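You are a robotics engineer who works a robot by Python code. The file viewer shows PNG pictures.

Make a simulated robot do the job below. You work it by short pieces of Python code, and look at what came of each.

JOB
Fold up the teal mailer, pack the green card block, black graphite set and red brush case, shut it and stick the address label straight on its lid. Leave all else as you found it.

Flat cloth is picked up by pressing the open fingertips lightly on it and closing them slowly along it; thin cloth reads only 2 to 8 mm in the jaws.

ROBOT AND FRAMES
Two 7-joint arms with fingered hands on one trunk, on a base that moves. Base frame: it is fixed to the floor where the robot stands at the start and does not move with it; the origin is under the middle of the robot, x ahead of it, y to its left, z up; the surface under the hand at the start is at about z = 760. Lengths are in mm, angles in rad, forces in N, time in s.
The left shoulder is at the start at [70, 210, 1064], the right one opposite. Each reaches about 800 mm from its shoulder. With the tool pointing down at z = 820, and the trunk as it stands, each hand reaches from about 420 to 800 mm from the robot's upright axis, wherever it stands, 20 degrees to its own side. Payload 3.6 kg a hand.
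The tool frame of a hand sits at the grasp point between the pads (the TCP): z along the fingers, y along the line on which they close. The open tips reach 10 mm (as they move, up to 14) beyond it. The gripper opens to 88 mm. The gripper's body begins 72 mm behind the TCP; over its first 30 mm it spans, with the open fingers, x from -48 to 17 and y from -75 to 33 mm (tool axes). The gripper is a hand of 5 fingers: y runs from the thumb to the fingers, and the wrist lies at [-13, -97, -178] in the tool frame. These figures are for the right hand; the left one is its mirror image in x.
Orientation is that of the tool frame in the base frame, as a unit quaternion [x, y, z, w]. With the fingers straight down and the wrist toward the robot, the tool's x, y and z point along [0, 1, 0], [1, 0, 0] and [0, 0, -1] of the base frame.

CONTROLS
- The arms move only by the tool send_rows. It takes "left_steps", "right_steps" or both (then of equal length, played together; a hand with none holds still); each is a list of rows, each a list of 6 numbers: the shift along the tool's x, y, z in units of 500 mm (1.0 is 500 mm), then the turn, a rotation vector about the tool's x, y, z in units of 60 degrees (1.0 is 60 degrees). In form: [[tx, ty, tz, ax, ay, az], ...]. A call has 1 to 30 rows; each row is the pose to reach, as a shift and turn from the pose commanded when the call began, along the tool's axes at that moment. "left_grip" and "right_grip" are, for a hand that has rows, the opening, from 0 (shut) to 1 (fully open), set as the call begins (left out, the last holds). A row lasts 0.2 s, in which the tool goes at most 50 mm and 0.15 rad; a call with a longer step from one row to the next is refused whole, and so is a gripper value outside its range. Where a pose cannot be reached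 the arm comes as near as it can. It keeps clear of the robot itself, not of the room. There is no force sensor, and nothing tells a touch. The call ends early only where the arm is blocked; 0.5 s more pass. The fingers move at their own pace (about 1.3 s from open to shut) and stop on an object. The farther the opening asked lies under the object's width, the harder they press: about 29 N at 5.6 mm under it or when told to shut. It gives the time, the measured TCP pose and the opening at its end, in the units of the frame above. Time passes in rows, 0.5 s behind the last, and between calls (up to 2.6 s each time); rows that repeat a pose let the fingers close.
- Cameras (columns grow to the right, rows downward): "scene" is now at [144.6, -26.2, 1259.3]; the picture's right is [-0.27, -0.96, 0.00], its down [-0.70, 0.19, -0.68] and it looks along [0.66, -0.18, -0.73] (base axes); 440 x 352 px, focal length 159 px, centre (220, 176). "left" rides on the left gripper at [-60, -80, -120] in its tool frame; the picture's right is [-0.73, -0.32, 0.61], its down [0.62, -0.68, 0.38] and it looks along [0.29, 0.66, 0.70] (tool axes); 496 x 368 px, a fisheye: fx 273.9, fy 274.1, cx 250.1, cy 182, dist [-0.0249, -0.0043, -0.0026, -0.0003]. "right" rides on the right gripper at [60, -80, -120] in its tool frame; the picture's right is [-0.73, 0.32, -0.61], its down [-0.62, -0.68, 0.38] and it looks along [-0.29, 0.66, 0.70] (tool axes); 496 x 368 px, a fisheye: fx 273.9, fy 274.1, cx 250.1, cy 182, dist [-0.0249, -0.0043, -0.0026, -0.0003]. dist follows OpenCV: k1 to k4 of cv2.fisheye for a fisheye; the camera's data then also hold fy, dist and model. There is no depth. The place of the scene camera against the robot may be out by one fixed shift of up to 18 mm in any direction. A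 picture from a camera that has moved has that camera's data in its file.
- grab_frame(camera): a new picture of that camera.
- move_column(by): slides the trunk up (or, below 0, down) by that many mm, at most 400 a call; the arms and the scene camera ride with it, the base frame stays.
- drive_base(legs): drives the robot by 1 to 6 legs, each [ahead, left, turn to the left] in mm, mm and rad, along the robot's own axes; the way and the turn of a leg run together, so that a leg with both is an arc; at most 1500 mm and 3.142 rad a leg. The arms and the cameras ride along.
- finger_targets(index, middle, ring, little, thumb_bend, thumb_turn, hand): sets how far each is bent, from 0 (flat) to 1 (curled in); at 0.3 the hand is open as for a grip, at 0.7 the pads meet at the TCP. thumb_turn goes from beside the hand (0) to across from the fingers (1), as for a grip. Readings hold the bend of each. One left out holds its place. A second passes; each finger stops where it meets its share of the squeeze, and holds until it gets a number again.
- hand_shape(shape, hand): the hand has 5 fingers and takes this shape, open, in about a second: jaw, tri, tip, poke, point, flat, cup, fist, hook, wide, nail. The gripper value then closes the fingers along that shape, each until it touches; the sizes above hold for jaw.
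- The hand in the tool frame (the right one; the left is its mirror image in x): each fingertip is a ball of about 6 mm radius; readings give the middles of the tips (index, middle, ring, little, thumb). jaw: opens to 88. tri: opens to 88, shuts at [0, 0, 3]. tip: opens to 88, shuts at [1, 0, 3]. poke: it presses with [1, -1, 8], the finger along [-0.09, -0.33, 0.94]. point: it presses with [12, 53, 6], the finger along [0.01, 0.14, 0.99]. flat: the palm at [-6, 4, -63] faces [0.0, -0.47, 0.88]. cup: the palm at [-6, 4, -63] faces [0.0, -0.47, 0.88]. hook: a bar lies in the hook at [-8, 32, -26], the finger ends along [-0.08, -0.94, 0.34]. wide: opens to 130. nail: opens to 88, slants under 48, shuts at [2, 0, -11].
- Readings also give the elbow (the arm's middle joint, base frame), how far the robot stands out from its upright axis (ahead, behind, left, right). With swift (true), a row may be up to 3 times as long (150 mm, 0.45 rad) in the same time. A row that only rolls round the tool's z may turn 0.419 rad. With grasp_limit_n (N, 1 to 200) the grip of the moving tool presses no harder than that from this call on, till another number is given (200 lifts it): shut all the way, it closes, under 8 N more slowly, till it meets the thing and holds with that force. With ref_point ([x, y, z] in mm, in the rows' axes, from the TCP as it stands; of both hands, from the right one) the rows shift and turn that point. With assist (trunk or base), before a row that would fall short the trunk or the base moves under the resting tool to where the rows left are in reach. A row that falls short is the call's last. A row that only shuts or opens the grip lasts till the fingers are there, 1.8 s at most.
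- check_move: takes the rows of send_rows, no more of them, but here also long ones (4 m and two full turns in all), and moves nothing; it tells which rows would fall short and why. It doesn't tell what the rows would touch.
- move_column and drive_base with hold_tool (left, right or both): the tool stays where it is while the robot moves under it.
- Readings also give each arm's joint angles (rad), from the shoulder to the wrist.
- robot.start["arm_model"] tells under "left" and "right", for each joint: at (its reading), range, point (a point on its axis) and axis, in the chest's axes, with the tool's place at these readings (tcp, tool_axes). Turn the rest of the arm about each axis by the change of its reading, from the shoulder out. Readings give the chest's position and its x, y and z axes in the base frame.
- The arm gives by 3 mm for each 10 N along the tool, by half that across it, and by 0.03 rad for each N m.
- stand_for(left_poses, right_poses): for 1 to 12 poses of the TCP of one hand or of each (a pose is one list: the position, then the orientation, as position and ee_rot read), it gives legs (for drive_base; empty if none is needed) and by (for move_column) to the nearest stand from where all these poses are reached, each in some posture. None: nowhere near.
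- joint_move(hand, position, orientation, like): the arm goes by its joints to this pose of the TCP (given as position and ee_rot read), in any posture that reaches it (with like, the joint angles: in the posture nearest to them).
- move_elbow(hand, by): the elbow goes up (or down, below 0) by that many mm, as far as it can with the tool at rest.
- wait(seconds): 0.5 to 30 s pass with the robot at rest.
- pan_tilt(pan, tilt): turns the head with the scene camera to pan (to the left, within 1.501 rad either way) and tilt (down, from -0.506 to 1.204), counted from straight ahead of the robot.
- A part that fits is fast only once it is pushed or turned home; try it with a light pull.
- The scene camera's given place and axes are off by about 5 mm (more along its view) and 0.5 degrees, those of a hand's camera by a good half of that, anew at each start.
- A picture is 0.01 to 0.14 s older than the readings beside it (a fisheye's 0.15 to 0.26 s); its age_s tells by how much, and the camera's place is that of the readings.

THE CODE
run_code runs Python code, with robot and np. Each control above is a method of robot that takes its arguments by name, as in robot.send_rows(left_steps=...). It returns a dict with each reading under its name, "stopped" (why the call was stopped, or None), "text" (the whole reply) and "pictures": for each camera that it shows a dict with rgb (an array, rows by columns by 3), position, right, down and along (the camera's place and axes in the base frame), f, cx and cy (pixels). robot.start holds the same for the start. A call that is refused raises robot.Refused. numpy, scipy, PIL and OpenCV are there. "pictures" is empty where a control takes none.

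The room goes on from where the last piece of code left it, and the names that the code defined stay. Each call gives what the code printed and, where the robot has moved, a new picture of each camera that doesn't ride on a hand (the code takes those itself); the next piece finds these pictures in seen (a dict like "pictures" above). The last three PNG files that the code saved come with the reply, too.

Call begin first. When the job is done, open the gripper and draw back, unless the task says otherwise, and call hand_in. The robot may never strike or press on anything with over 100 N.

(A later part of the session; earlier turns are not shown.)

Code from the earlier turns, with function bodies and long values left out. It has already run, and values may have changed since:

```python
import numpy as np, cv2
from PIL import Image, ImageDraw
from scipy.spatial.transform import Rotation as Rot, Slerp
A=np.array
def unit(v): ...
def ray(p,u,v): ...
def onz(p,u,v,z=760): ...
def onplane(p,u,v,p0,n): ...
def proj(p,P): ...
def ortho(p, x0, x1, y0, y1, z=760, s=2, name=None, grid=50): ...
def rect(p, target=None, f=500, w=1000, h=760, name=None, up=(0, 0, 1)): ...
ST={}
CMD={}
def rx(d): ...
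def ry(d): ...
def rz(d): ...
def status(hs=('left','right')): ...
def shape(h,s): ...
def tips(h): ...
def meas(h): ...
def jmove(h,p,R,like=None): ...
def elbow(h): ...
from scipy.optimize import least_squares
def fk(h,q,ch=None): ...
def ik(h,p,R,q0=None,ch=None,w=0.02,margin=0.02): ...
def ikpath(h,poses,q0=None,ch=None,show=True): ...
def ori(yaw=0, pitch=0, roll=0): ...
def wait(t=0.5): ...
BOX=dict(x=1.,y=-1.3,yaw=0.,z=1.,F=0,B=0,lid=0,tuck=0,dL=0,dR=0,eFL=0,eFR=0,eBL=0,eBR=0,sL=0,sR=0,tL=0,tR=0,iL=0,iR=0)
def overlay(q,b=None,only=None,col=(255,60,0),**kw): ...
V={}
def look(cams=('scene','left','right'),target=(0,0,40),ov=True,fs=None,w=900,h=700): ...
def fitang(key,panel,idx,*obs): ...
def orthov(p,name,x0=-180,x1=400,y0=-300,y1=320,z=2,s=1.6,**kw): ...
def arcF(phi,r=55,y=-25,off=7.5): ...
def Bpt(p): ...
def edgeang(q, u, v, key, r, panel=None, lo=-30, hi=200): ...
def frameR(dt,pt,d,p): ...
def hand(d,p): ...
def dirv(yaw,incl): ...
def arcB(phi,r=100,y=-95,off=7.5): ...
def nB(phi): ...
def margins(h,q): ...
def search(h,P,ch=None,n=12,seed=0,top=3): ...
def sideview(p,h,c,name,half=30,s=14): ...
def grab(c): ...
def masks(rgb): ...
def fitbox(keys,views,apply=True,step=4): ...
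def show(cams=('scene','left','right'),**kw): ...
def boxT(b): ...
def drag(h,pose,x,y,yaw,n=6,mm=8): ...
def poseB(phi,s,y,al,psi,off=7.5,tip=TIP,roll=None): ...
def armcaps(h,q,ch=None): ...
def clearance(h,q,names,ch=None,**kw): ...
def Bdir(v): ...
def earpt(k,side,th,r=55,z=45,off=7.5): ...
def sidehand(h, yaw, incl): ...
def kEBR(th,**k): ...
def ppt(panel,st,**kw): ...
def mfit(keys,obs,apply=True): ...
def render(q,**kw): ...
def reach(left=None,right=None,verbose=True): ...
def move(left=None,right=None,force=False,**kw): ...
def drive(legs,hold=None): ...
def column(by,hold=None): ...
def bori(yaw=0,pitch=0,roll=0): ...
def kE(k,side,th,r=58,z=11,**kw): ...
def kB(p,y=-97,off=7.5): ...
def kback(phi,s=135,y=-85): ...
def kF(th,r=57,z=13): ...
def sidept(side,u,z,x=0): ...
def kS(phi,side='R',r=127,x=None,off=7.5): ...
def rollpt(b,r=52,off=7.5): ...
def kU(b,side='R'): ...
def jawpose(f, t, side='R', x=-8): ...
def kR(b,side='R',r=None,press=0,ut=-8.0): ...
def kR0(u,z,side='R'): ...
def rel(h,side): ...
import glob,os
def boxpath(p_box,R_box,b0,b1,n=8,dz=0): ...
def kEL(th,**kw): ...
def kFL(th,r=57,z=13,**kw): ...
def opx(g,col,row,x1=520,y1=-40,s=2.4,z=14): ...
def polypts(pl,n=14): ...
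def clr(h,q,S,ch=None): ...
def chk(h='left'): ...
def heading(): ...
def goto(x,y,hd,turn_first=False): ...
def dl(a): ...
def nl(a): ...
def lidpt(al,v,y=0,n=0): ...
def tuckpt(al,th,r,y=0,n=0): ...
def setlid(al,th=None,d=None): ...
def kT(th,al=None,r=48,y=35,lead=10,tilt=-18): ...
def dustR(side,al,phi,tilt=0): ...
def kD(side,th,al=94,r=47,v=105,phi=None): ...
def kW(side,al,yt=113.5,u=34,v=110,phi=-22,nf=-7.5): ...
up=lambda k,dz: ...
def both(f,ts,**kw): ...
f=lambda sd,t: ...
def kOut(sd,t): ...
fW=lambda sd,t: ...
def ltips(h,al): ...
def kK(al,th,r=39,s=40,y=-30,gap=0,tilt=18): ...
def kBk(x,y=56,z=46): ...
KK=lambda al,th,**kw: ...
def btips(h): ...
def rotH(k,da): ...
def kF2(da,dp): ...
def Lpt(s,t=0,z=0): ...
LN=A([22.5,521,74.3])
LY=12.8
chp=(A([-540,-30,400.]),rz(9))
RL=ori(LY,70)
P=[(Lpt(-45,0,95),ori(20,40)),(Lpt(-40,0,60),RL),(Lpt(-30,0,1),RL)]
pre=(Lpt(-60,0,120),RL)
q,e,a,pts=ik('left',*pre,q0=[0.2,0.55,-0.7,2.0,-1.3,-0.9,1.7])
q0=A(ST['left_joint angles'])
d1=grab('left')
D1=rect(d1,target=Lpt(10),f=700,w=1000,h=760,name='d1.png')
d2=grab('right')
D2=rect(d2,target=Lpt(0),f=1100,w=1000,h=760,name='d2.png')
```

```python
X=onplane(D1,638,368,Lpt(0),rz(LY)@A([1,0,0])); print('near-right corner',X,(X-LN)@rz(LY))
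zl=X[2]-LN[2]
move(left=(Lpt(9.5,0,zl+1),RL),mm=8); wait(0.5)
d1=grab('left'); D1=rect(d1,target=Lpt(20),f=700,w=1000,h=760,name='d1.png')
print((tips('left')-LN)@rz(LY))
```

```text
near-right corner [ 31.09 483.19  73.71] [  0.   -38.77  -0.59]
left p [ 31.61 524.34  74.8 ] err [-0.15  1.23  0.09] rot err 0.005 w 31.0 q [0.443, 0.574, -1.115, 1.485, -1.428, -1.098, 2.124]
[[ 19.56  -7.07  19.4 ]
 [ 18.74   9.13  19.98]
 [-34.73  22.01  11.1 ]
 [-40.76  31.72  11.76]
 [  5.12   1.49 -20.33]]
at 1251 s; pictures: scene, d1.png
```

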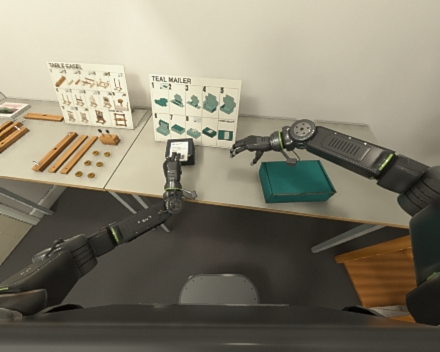

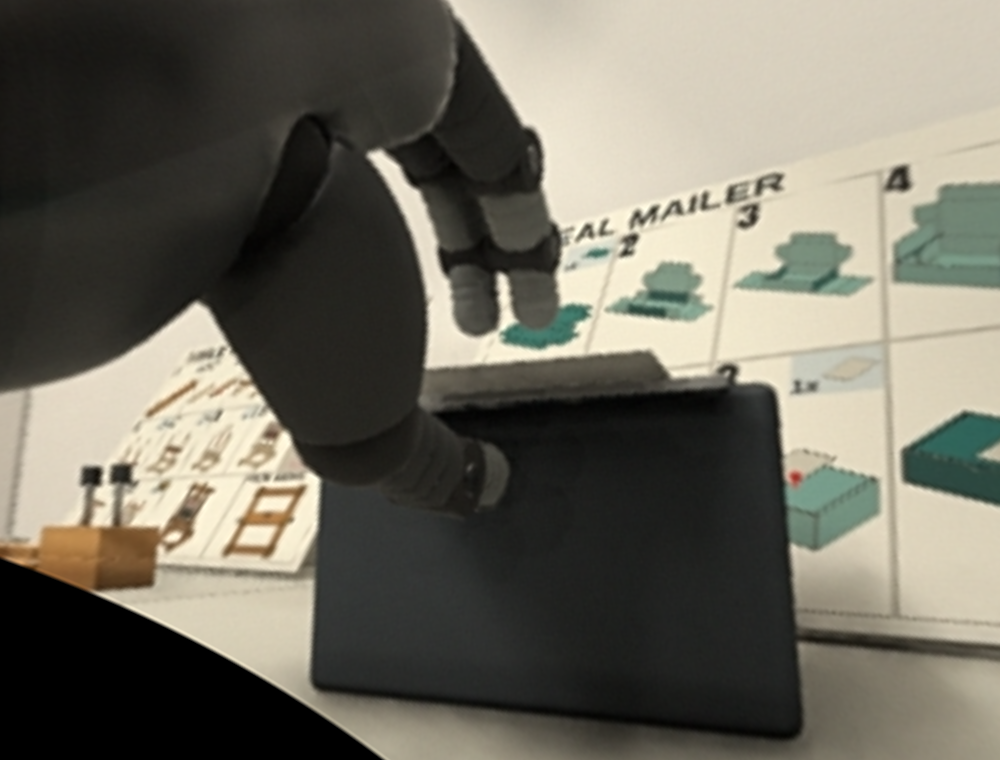

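```python
move(right=(A([-45,262,140]),ori(95,28)),quiet=True)
move(left=(Lpt(11.5,-0.5,zl+1),RL),lg=0.1,mm=4,quiet=True,grasp_limit_n=15); wait(0.5)
move(left=CMD['left'],lg=0); wait(0.7)
print((tips('left')-LN)@rz(LY))
def views(t,f=1000):
    global D1,D2
    d1=grab('left'); D1=rect(d1,target=t,f=600,w=900,h=600,name='d1.png')
    d2=grab('right'); D2=rect(d2,target=t,f=f,w=900,h=600,name='d2.png')
views(Lpt(40)); os.rename('d2.png','d0.png')
move(left=[(Lpt(9,-0.5,zl+8),RL),(Lpt(4,-0.5,zl+20),RL)],mm=3); wait(0.5)
views(Lpt(40,0,10))
```

```text
left p [ 34.67 523.83  74.8 ] err [0.85 0.77 0.09] rot err 0.006 w 0.0 q [0.447, 0.571, -1.114, 1.478, -1.429, -1.094, 2.128]
[[ 16.92  -7.8    4.25]
 [ 15.94   5.49   6.24]
 [-38.88  21.31  14.34]
 [-43.8   31.11  14.87]
 [ 14.31   0.42  -3.83]]
left p [ 26.85 522.66  93.7 ] err [ 0.33  1.26 -0.01] rot err 0.006 w 0.0 q [0.429, 0.611, -1.093, 1.587, -1.388, -1.093, 2.053]
at 1258 s; pictures: scene, d0.png, d1.png, d2.png
```

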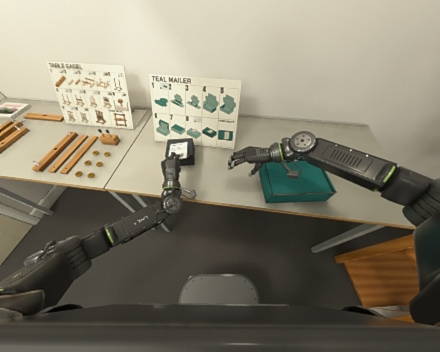

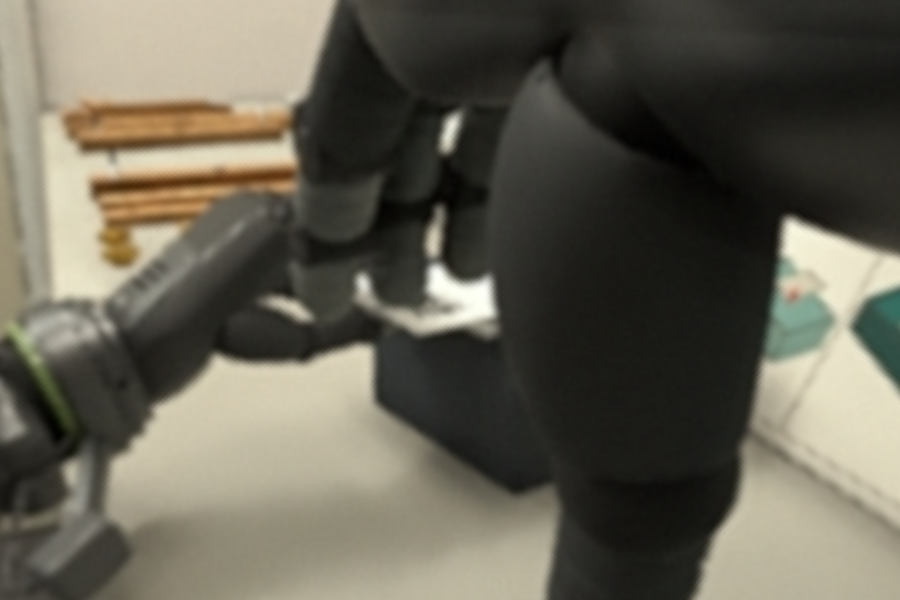

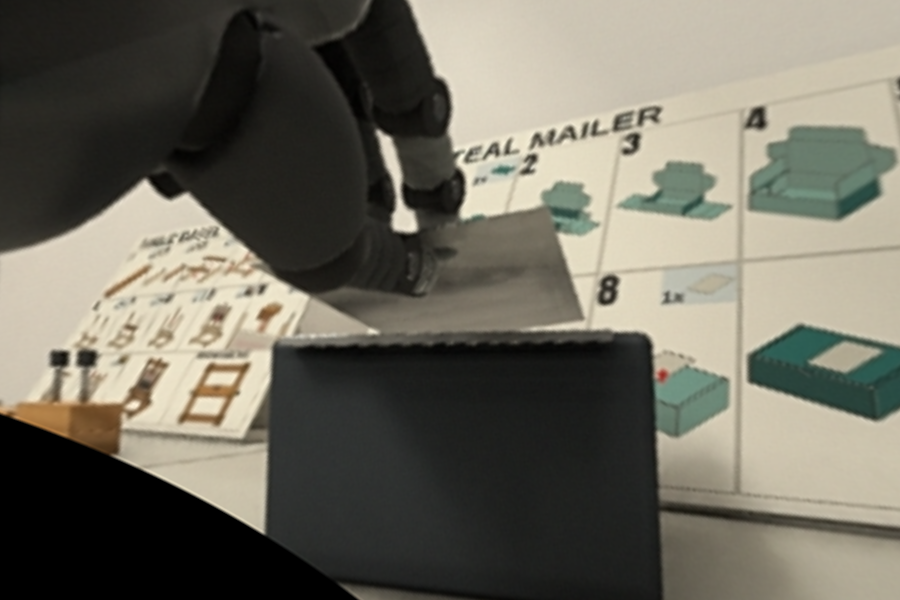

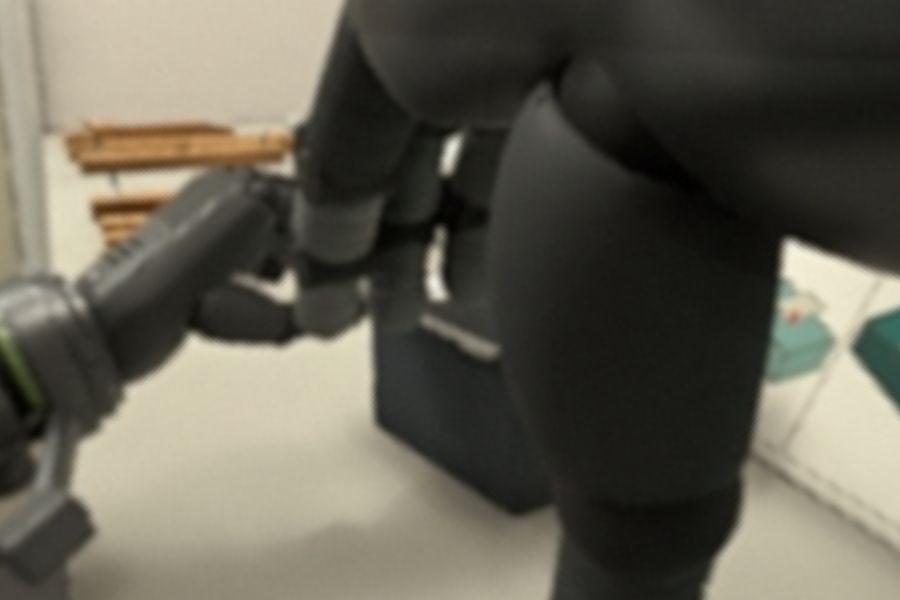

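```python
move(left=[(Lpt(-5,0,45),RL),(Lpt(-15,0,75),RL)],mm=8)
move(right=(A([70,330,230]),ori(70,12)),quiet=True); wait(0.6)
tc=Lpt(35,0,70)
views(tc,900); s=grab('scene'); S1=rect(s,target=tc,f=1300,w=900,h=600,name='s1.png'); print(ST['left_fingertips'])
```

```text
left p [  7.3  518.31 149.2 ] err [-0.58  0.63 -0.1 ] rot err 0.006 w 0.0 q [0.422, 0.702, -1.059, 1.834, -1.26, -1.108, 1.864]
[[-8.1, 4.7, 3.0], [6.4, 3.9, 2.8], [21.0, -4.1, -54.9], [30.8, -4.0, -59.7], [-1.0, -3.6, 0.9]]
at 1263 s; pictures: scene, d1.png, d2.png, s1.png
```

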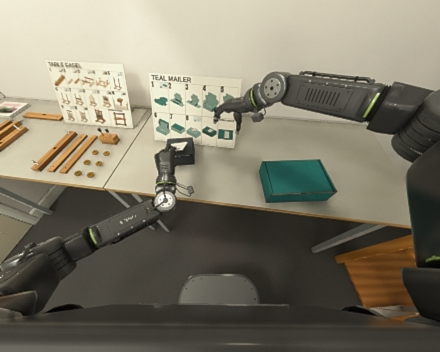

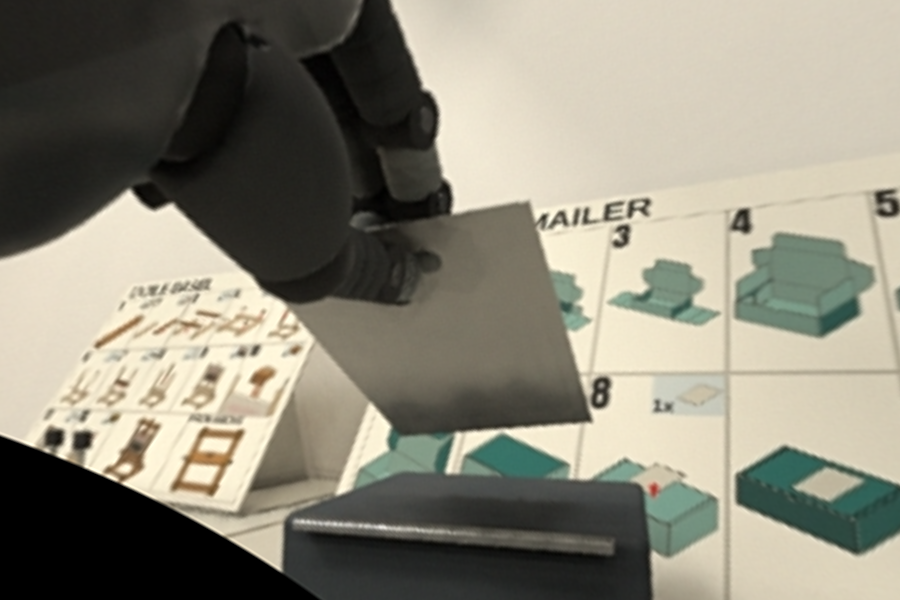

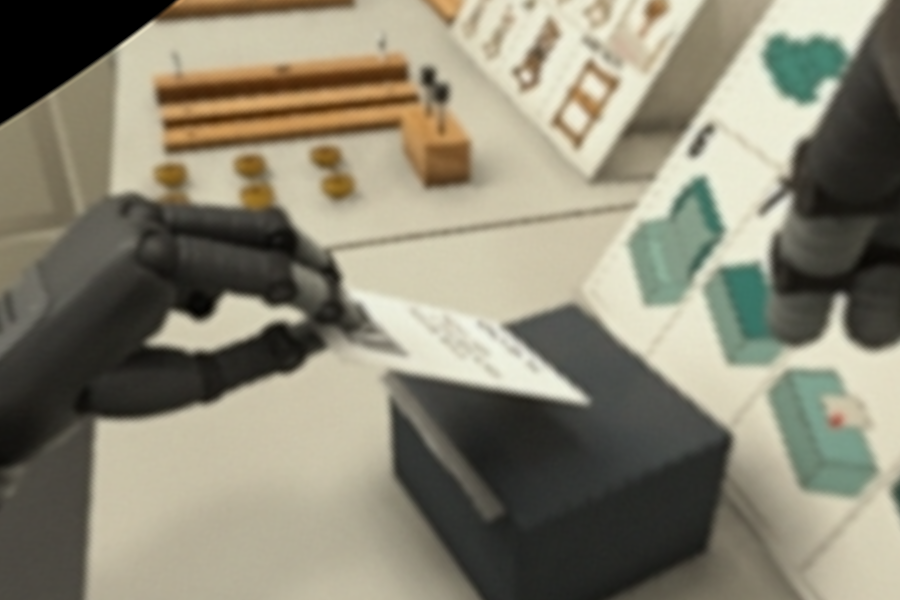

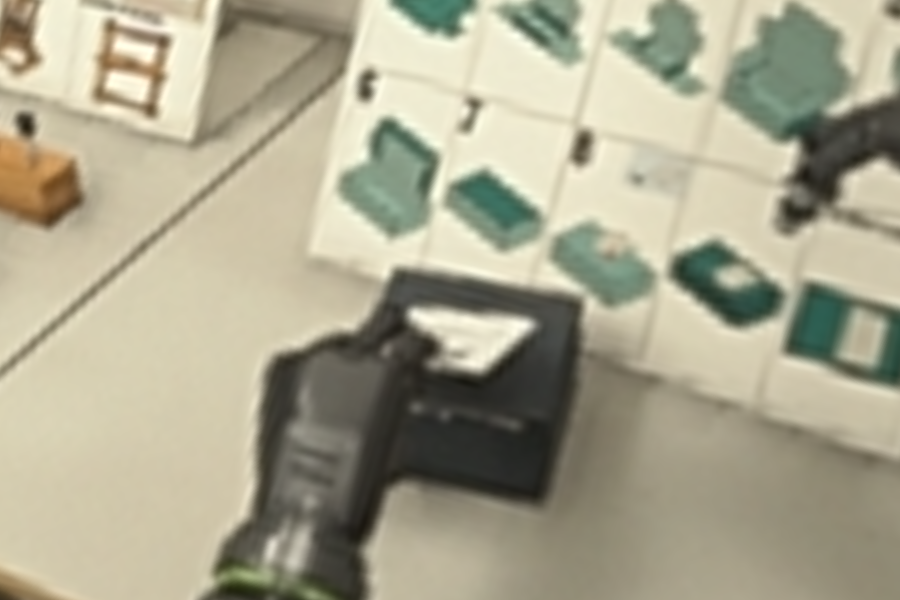

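```python
LW,LLn=76.5,115.
COR=dict(nr=A([0,-LW/2,0]),nl=A([0,LW/2,0]),fr=A([LLn,-LW/2,0]),fl=A([LLn,LW/2,0]))
def fitlabel(obs,p0,R0,prior=None):
    def f(x):
        p=p0+x[:3]; R=R0@Rot.from_rotvec(x[3:]/60).as_matrix(); r=[]
        for ob in obs:
            q=ob[0]; d=ray(q,ob[1],ob[2]); o=q['position']; X=p+R@COR[ob[3]]; w=ob[5] if len(ob)>5 else 1
            if len(ob)==4 or ob[4] is None: r+=list(w*((X-o)-d*((X-o)@d)))
            else: r.append(w*(X-o)@unit(np.cross(d,p+R@COR[ob[4]]-X)))
        if prior is not None: r.append(((prior-p)@R[:,2]))
        return A(r)
    s=least_squares(f,np.zeros(6)); print('res',s.fun.round(1))
    return p0+s.x[:3],R0@Rot.from_rotvec(s.x[3:]/60).as_matrix()
def drawlabel(q,p,R,name):
    im=np.ascontiguousarray(q['rgb'].copy()); C=[p+R@COR[k] for k in('nr','fr','fl','nl')]
    for i in range(4):
        for u,v in proj(q,C[i]+(C[(i+1)%4]-C[i])*np.linspace(0,1,25)[:,None]): cv2.circle(im,(int(round(u)),int(round(v))),1,(255,0,0),-1)
    Image.fromarray(im).save(name)
tp=tips('left'); pin=(tp[0]+tp[1])/4+tp[4]/2
pl,Rl=fitlabel([(D1,528,201,'nr'),(D1,591,421,'fr'),(D1,392,430,'fl'),(D1,300,305,'fl','nl'),(D1,370,228,'nr','nl'),(D2,591,405,'fr',None,0.5)],pin-A([14,3,0]),rz(0)@ry(20),prior=pin)
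print(pl,Rot.from_matrix(Rl).as_euler('ZYX',degrees=True),'pinch in label',(pin-pl)@Rl)
drawlabel(D1,pl,Rl,'d1.png'); drawlabel(D2,pl,Rl,'d2.png'); drawlabel(S1,pl,Rl,'s1.png')
```

```text
res [ 0.4 -0.8 -0.1 -0.4  1.3 -0.1  0.9 -1.1  0.5 -1.7  0.9  0.2 -0.8 -0.8 -0.3]
[ -1.68 516.02 154.97] [11.28 28.14 -3.64] pinch in label [11.27  0.21 -0.31]
at 1263 s; pictures: d1.png, d2.png, s1.png
```

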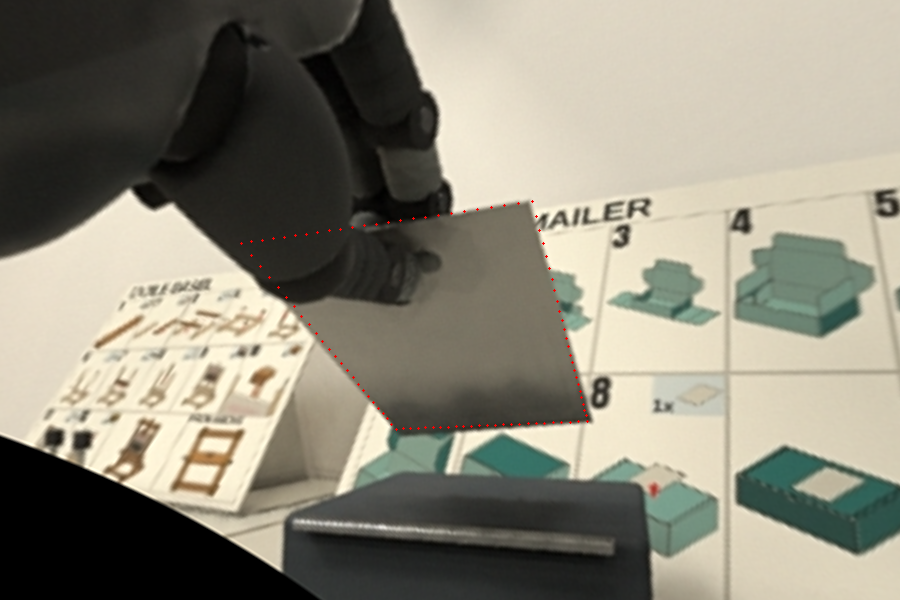

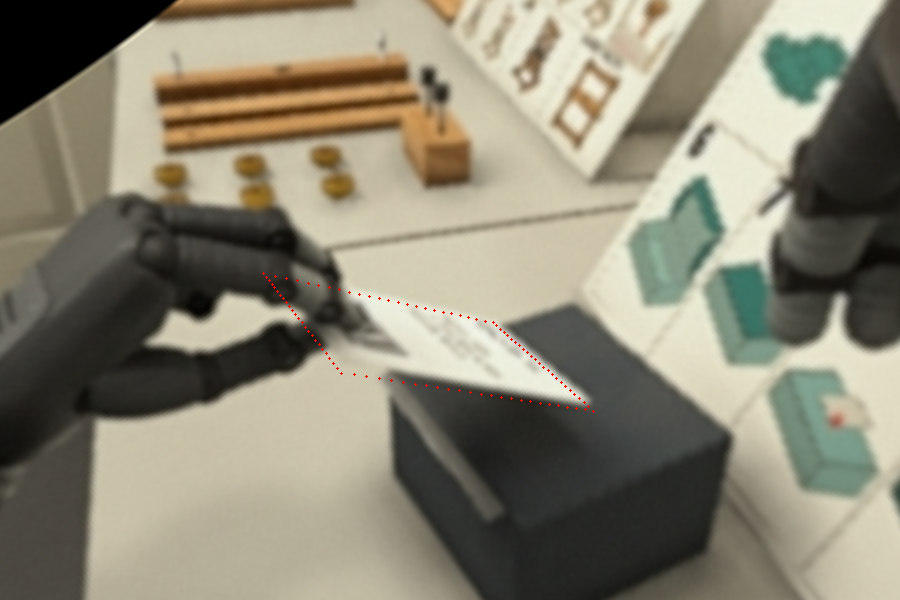

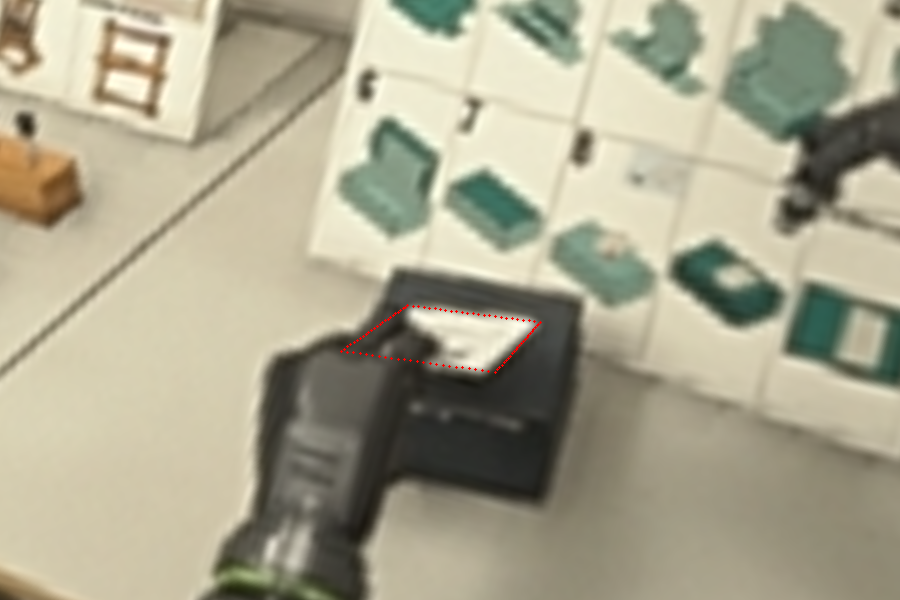

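```python
ph,Rh=meas('left'); Lh=(Rh.T@(pl-ph),Rh.T@Rl)
move(left=(CMD['left'][0]+A([-25,-60,30]),CMD['left'][1]),right=(A([-10,120,230]),ori(60,10)),mm=15,quiet=True)
shape('right','point')
goto(-540,15,9); status(); print(elbow('left'),elbow('right'))
move(right=(Bpt([10,-150,200]),bori(65,0)),quiet=True); wait(0.5)
look(target=Bpt([0,0,75]),fs=dict(right=600,left=500,scene=1300))
im=ortho(V['right_raw'],-110,140,-120,200,z=75,s=3,grid=20,name='o1.png'); os.remove('left.png')
```

```text
right point [0.25, 0.96, 0.96, 0.96, 0.95, 0.55] [[12.2, 57.4, -1.3], [-8.0, -7.4, -42.8], [-21.1, -9.3, -48.0], [-31.9, -9.5, -51.6], [16.4, 28.4, -21.8]]
drive None chest [-540.61   16.33  392.5 ] heading 9.2
left p [-31.66 213.58 179.6 ] err [0. 0. 0.] rot err 0.000 w 0.0 q [0.403, 0.6, -1.068, 2.0, -1.22, -1.189, 1.607]
right p [ -17.05 -124.44  228.6 ] err [0. 0. 0.] rot err 0.000 w 0.0 q [1.862, 1.262, -1.927, 1.984, 1.862, -0.667, -0.339]
[-414.85  403.58  154.1 ] [-282.1 -442.7  415.6]
at 1273 s; pictures: scene, scene.png, right.png, o1.png
```

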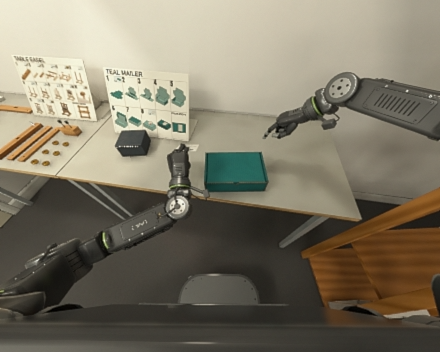

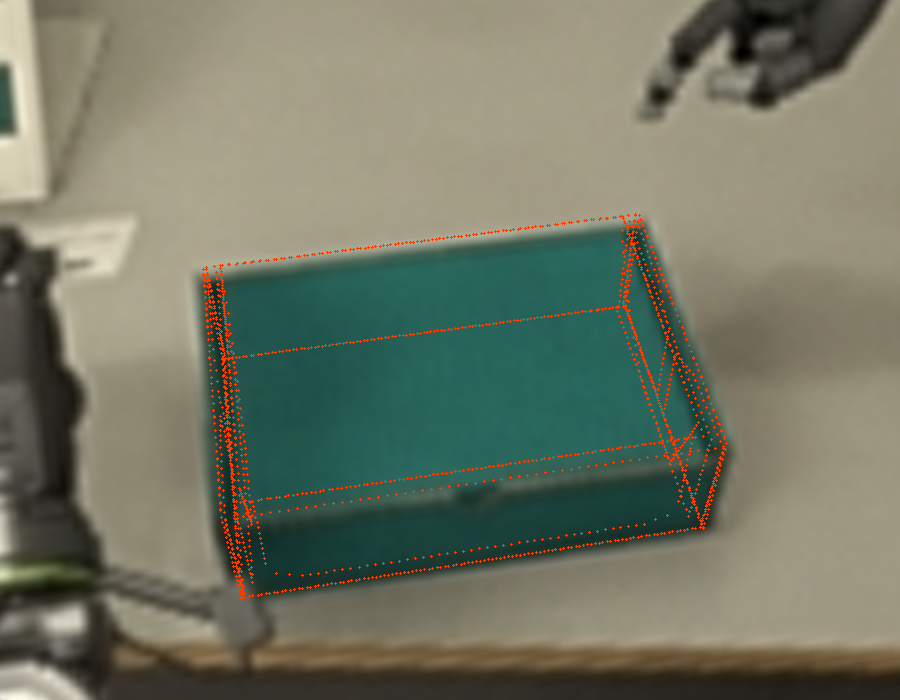

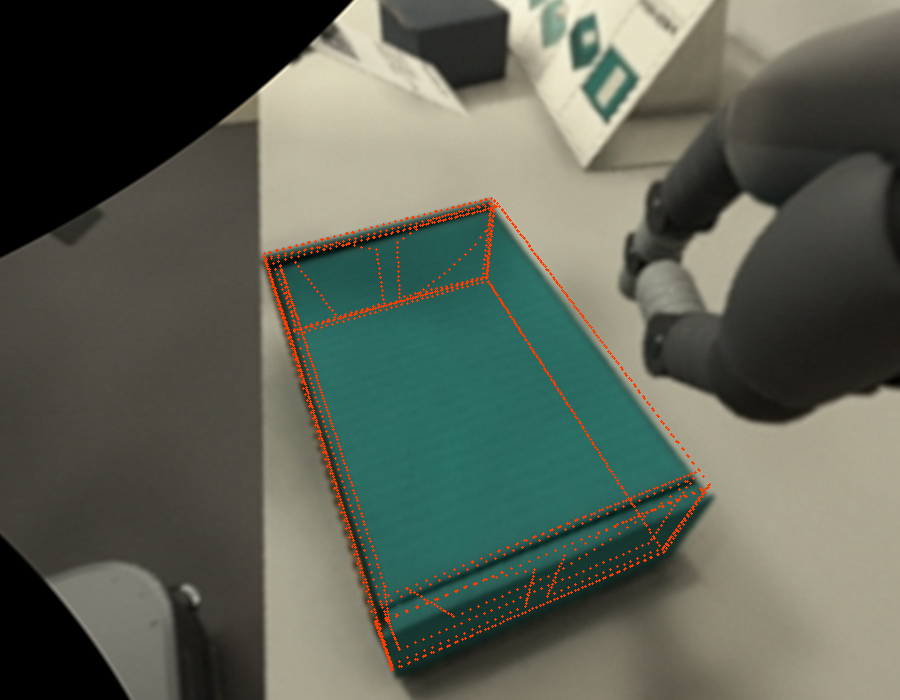

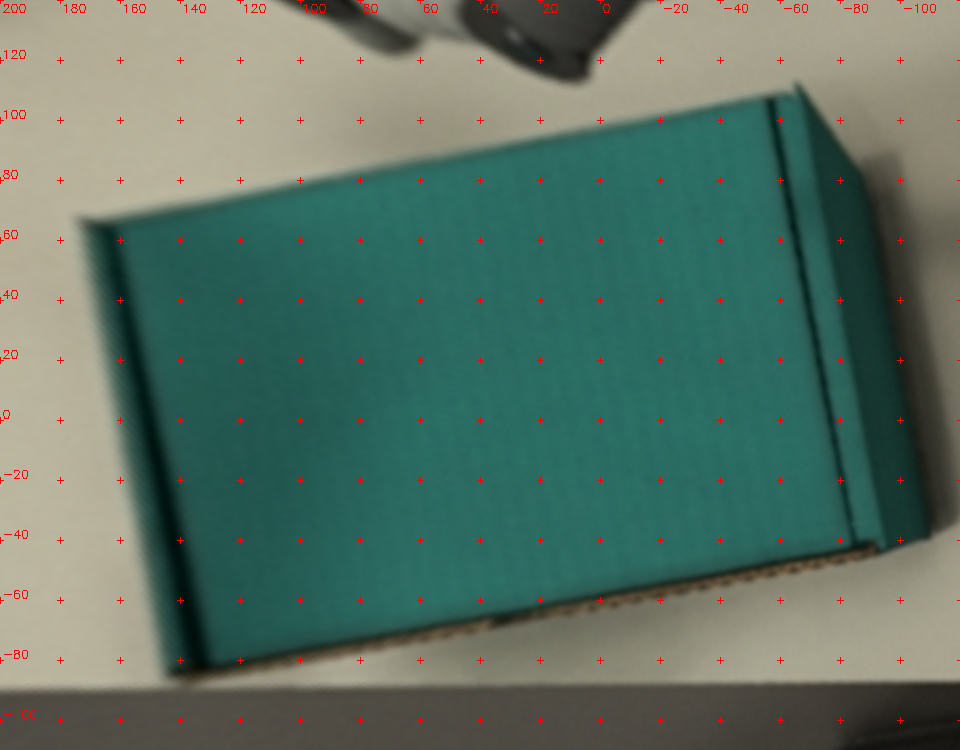

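```python
import inspect
print(BOX); print(Lh)
status()
```

```text
{'x': 12.2, 'y': 41.0, 'yaw': 10.4, 'z': 3.0, 'F': 89, 'B': 88, 'lid': 92, 'tuck': 88, 'dL': 90, 'dR': 90, 'eFL': 90, 'eFR': 90, 'eBL': 90, 'eBR': 90, 'sL': 90, 'sR': 90, 'tL': 90, 'tR': 90, 'iL': 90, 'iR': 90, 'pitch': 0, 'roll': 0}
(array([-0.88,  2.2 , -9.23]), array([[-0.02,  1.  ,  0.05],
       [-0.14, -0.06,  0.99],
       [ 0.99,  0.01,  0.14]]))
left p [-31.76 213.6  179.7 ] err [-0.1   0.01  0.1 ] rot err 0.002 w 0.0 q [0.403, 0.6, -1.068, 2.002, -1.222, -1.189, 1.607]
right p [  47.62 -104.03  204.3 ] err [-1.49  0.7   1.3 ] rot err 0.000 w 0.0 q [1.728, 0.925, -1.833, 1.517, 2.1, -0.923, -0.754]
at 1273 s; pictures: none, as the robot has not moved
```

```python
V=look(('scene','left','right'),target=(12,90,90),ov=False)
```

```text
at 1273 s; pictures: scene.png, left.png, right.png
```

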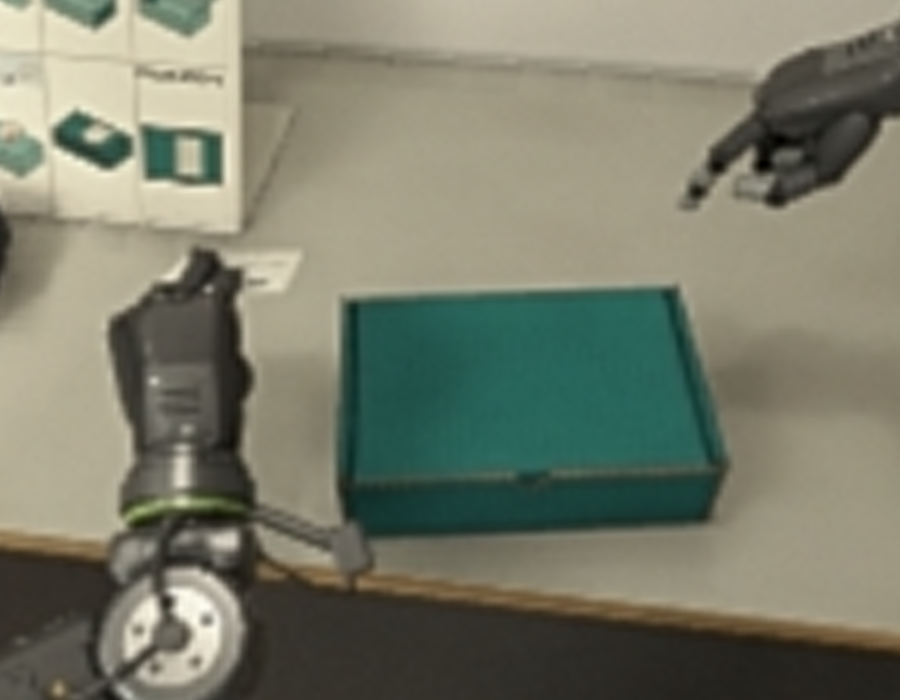

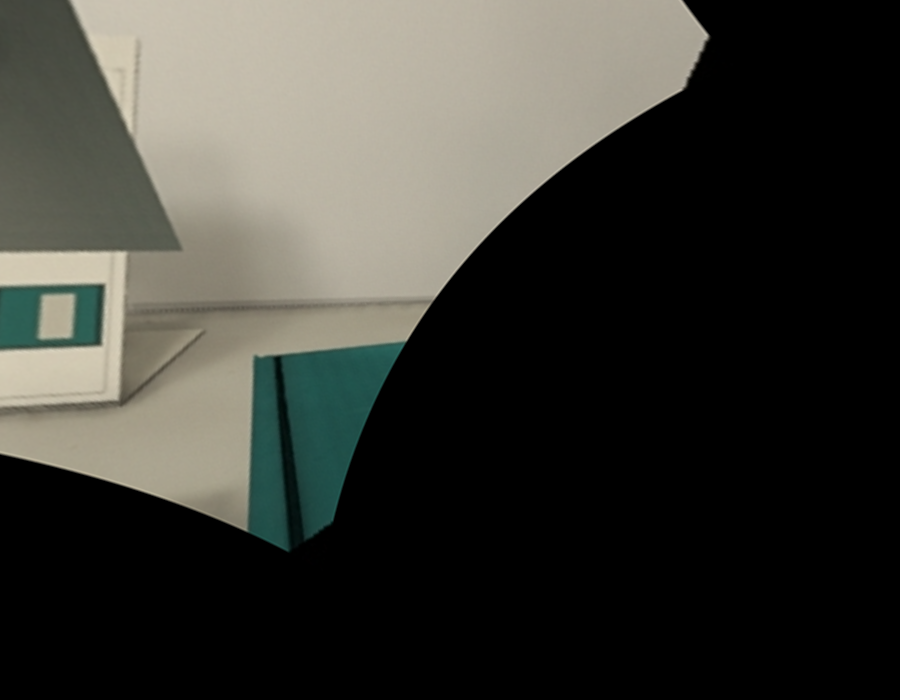

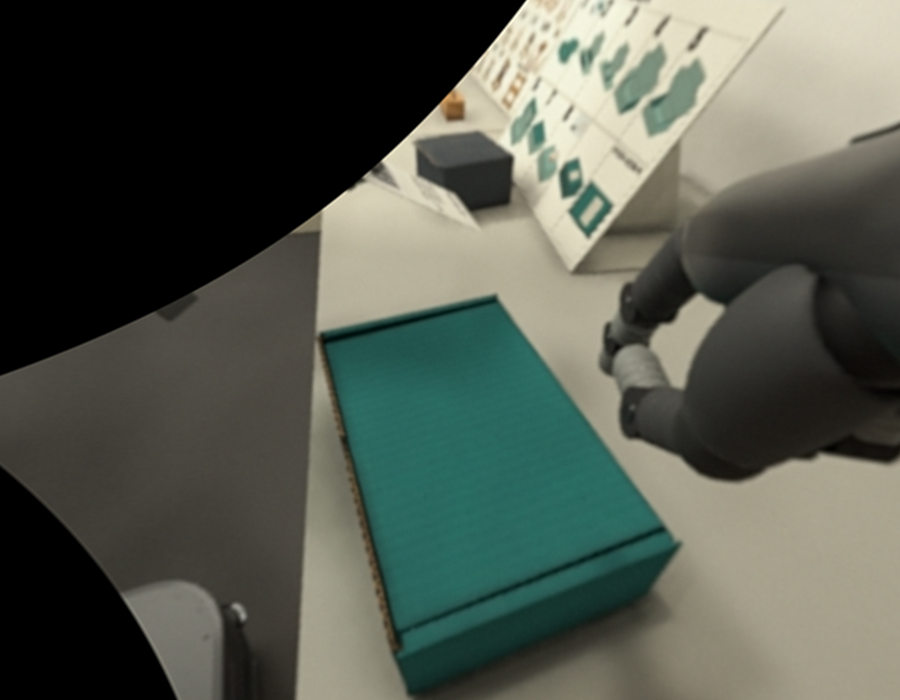

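```python
l=V['left_raw']; r=V['right_raw']
_=rect(l,target=(235,335,65),f=1600,w=900,h=700,name='a.png')
_=rect(r,target=(235,335,65),f=2500,w=900,h=700,name='b.png')
Image.fromarray(l['rgb']).resize((992,736)).save('c.png')
```

```text
Traceback (most recent call last):
  File "code206", line 2, in <module>
    l=V['left_raw']; r=V['right_raw']
      ~^^^^^^^^^^^^
TypeError: 'NoneType' object is not subscriptable
at 1273 s; pictures: none, as the robot has not moved
```

```python
V={}
l=grab('left'); r=grab('right')
_=rect(l,target=(235,335,65),f=1600,w=900,h=700,name='a.png')
_=rect(r,target=(235,335,65),f=2500,w=900,h=700,name='b.png')
Image.fromarray(l['rgb']).resize((992,736)).save('c.png')
```

```text
at 1273 s; pictures: a.png, b.png, c.png
```

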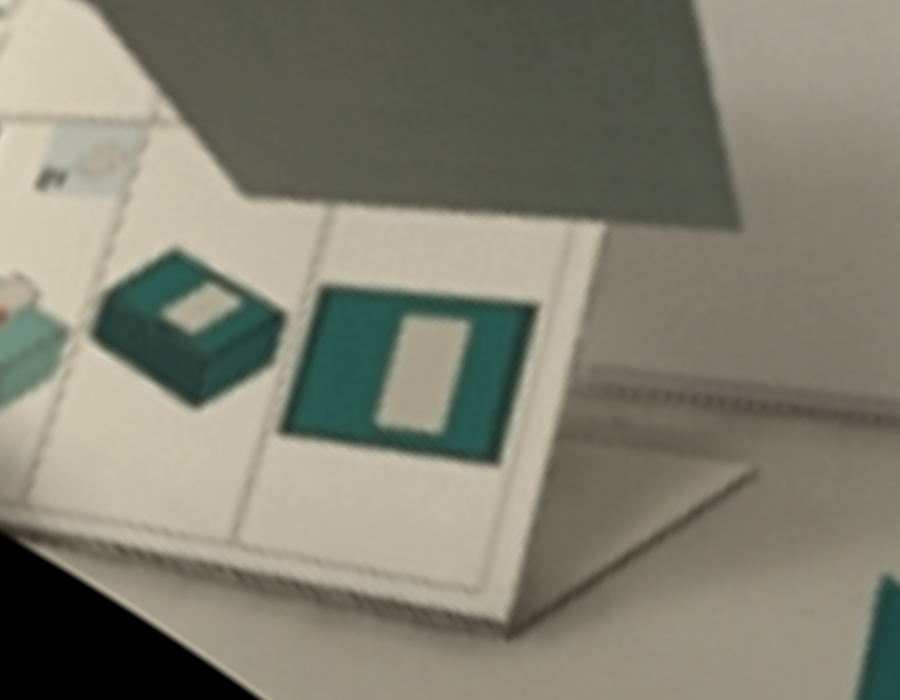

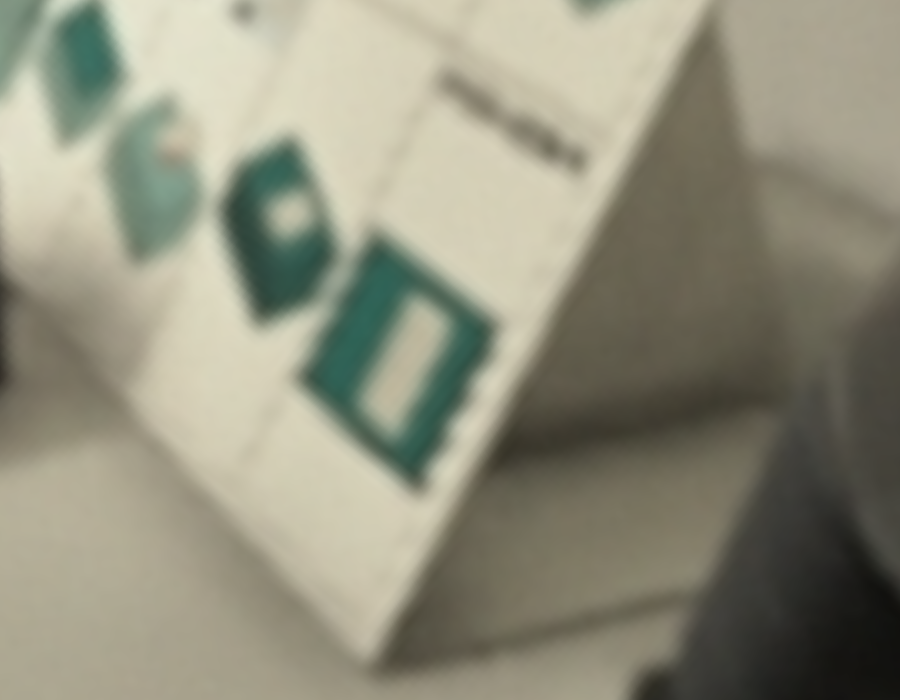

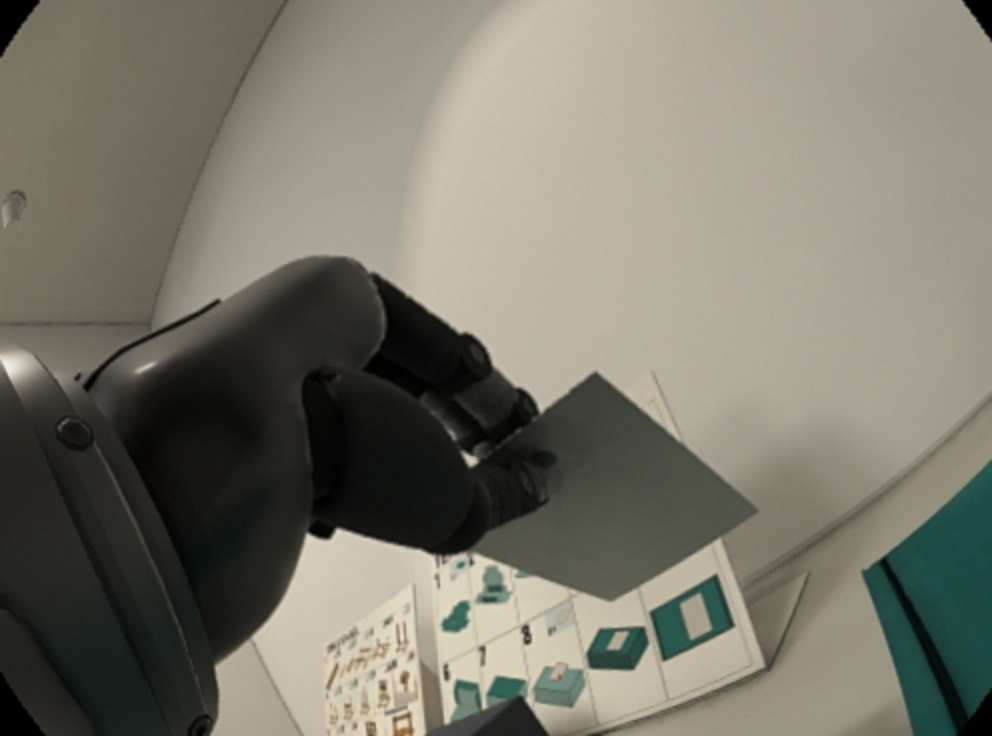

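```python
im=np.array(Image.open('a.png'))
src=np.float32([[322,286],[541,303],[498,465],[280,433]])
Wd,Hd=240*3,158*3
dst=np.float32([[0,0],[Wd,0],[Wd,Hd],[0,Hd]])+90
H=cv2.getPerspectiveTransform(src,dst)
o=cv2.warpPerspective(im,H,(Wd+180,Hd+180),flags=cv2.INTER_CUBIC)
for x in range(0,241,20): cv2.line(o,(90+3*x,60),(90+3*x,85),(255,0,0),1); cv2.putText(o,str(x-120),(80+3*x,55),0,0.4,(255,0,0))
Image.fromarray(o).save('b.png')
lab=np.float32([[[402,314],[472,320],[443,435],[376,426]]])
print((cv2.perspectiveTransform(lab,H)[0]-90)/3-[120,79])
_=rect(l,target=(225,385,55),f=3500,w=900,h=700,name='c.png')
```

```text
[[-20.39 -56.69]
 [ 55.44 -56.79]
 [ 57.67  58.15]
 [-14.89  58.35]]
at 1273 s; pictures: b.png, c.png
```

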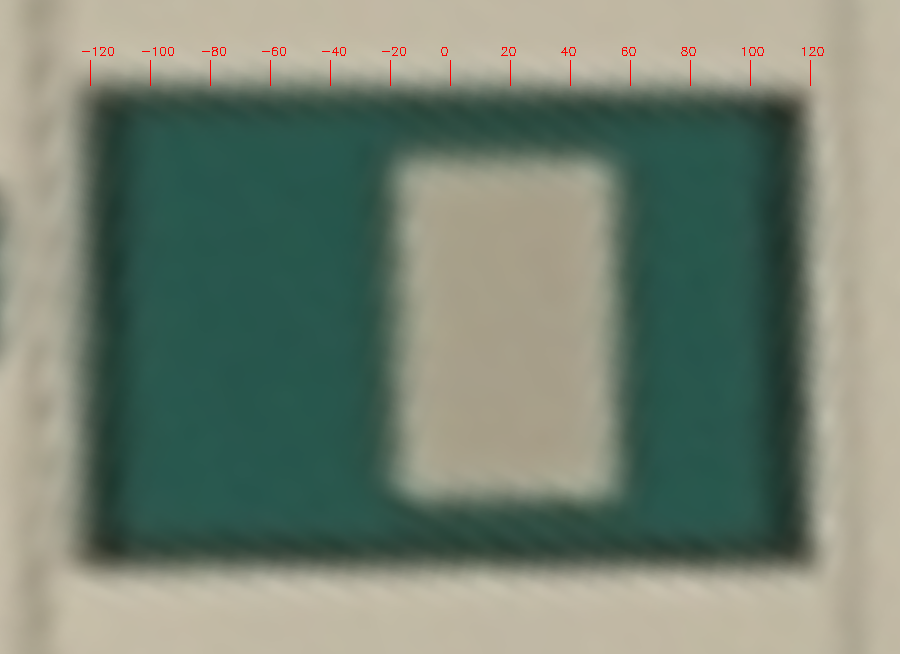

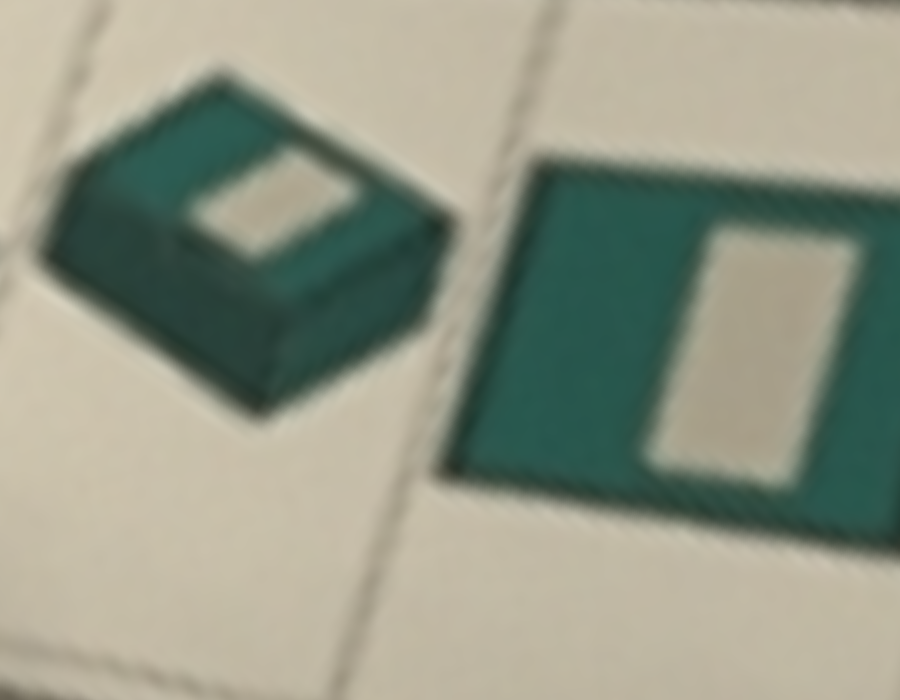

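```python
print(ry(20)@[1,0,0], Bpt([0,0,0]))
LYAW=10.6
def labpose(far,s,yaw=None,roll=0):
    RL=rz(LYAW if yaw is None else yaw)@ry(s)@rx(roll); pL=A(far,float)-RL@[115,0,0]
    Rh=RL@Lh[1].T; return pL-Rh@Lh[0],Rh
def labnow():
    ph,Rh=meas('left')[:2]; return ph+Rh@Lh[0],Rh@Lh[1]
print(meas('left'))
FAR=Bpt([57.5,-20,0]); FAR[2]=77.1
p1=labpose(FAR+[0,0,50],23); p2=labpose(FAR+[0,0,25],23)
print(p1,p2)
```

```text
[ 0.94  0.   -0.34] [12.2 41.   3. ]
(array([-31.76, 213.6 , 179.7 ]), array([[-0.24,  0.34,  0.91],
       [ 0.97,  0.08,  0.23],
       [ 0.  ,  0.94, -0.35]]))
(array([-23.71,  14.88, 167.56]), array([[-0.18,  0.27,  0.95],
       [ 0.98, -0.01,  0.19],
       [ 0.06,  0.96, -0.26]])) (array([-23.71,  14.88, 142.56]), array([[-0.18,  0.27,  0.95],
       [ 0.98, -0.01,  0.19],
       [ 0.06,  0.96, -0.26]]))
at 1273 s; pictures: none, as the robot has not moved
```

```python
move(left=[(p1[0]+[0,0,10],p1[1]),p2],mm=25)
wait(0.5)
views(Bpt([20,-20,90]),f=900)
pl,Rl=labnow()
drawlabel(D2,pl,Rl,'d2.png'); drawlabel(D1,pl,Rl,'d1.png')
print(btips('left'))
```

```text
left p [-24.74  13.4  142.8 ] err [-1.04 -1.48  0.24] rot err 0.003 w 0.0 q [0.382, 0.031, -1.203, 1.501, -1.6, -1.206, 1.616]
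[[-37.6 -28.7 141.9]
 [-37.  -15.6 143.6]
 [-39.6 -21.3 134.9]]
at 1276 s; pictures: scene, d2.png, d1.png
```

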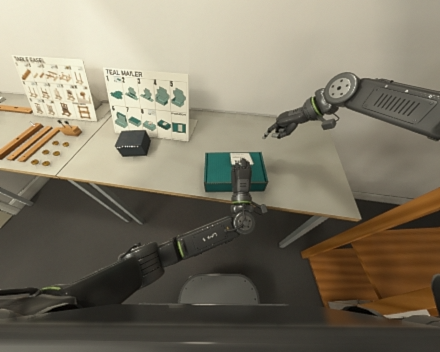

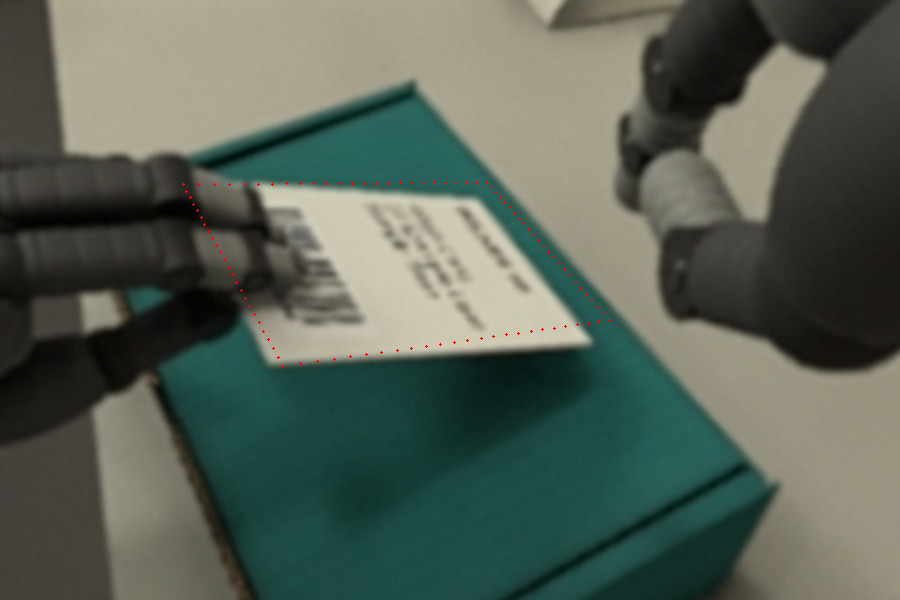

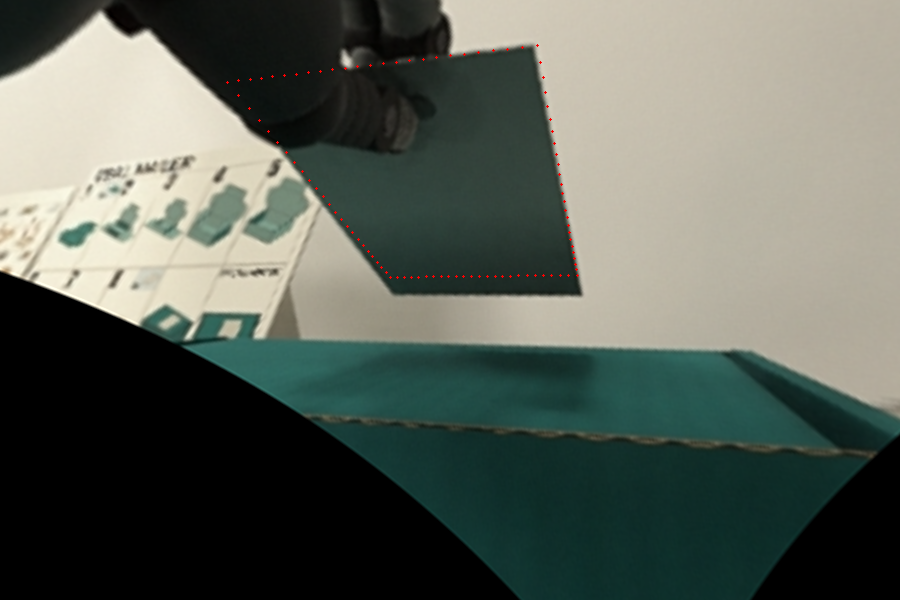

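```python
obs=[(D2,270,365,'nr'),(D2,593,344,'fr'),(D2,478,199,'fl'),(D2,250,181,'fl','nl'),
     (D1,534,45,'nr'),(D1,582,295,'fr'),(D1,392,294,'fl'),(D1,290,155,'fl','nl'),(D1,400,62,'nl','nr')]
pl2,Rl2=fitlabel(obs,pl,Rl)
def tob(P): return (A(P)-Bpt([0,0,0]))@rz(BOX['yaw'])
def labinfo(p,R):
    for k in COR: print(k,tob(p+R@COR[k]).round(1))
    y=R[:,1]; x=R[:,0]
    print('yaw(y-axis)',np.degrees(np.arctan2(-y[0],y[1])).round(2),'yaw(x-axis)',np.degrees(np.arctan2(x[1],x[0])).round(2),'slope',np.degrees(np.arcsin(-x[2])).round(2),'roll',np.degrees(np.arcsin(y[2])).round(2))
labinfo(pl2,Rl2)
drawlabel(D2,pl2,Rl2,'d2.png'); drawlabel(D1,pl2,Rl2,'d1.png')
# lid back edge seen by the right camera
for u,v in [(416,94),(745,463),(500,188),(640,346)]: print(tob(onz(D2,u,v,77.5)).round(1))
for u,v in [(320,417),(840,451)]: print('front',tob(onz(D1,u,v,77.5)).round(1))
print(D1['position'],D2['position'])
```

```text
res [ 0.7 -0.6 -0.4  0.1 -0.6 -0.3  1.  -0.6 -0.2 -0.6 -0.4  0.4  0.5 -0.2  0.7 -0.3 -0.3  0.4  0.8 -0.9 -1. ]
nr [-51.6 -59.1 144.2]
nl [-49.2  17.4 145.8]
fr [ 50.6 -61.1  91.4]
fl [53.  15.3 93.1]
yaw(y-axis) 8.61 yaw(x-axis) 9.24 slope 27.3 roll 1.23
[ 73.7 107.8  74.5]
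[  74.5 -112.9   74.5]
[74.  34.8 74.5]
[ 74.1 -59.1  74.5]
front [-102.   -37.6   74.5]
front [-102.3 -100.5   74.5]
[-147.14  -68.19   94.2 ] [ -29.49 -166.16  324.9 ]
at 1276 s; pictures: d2.png, d1.png
```

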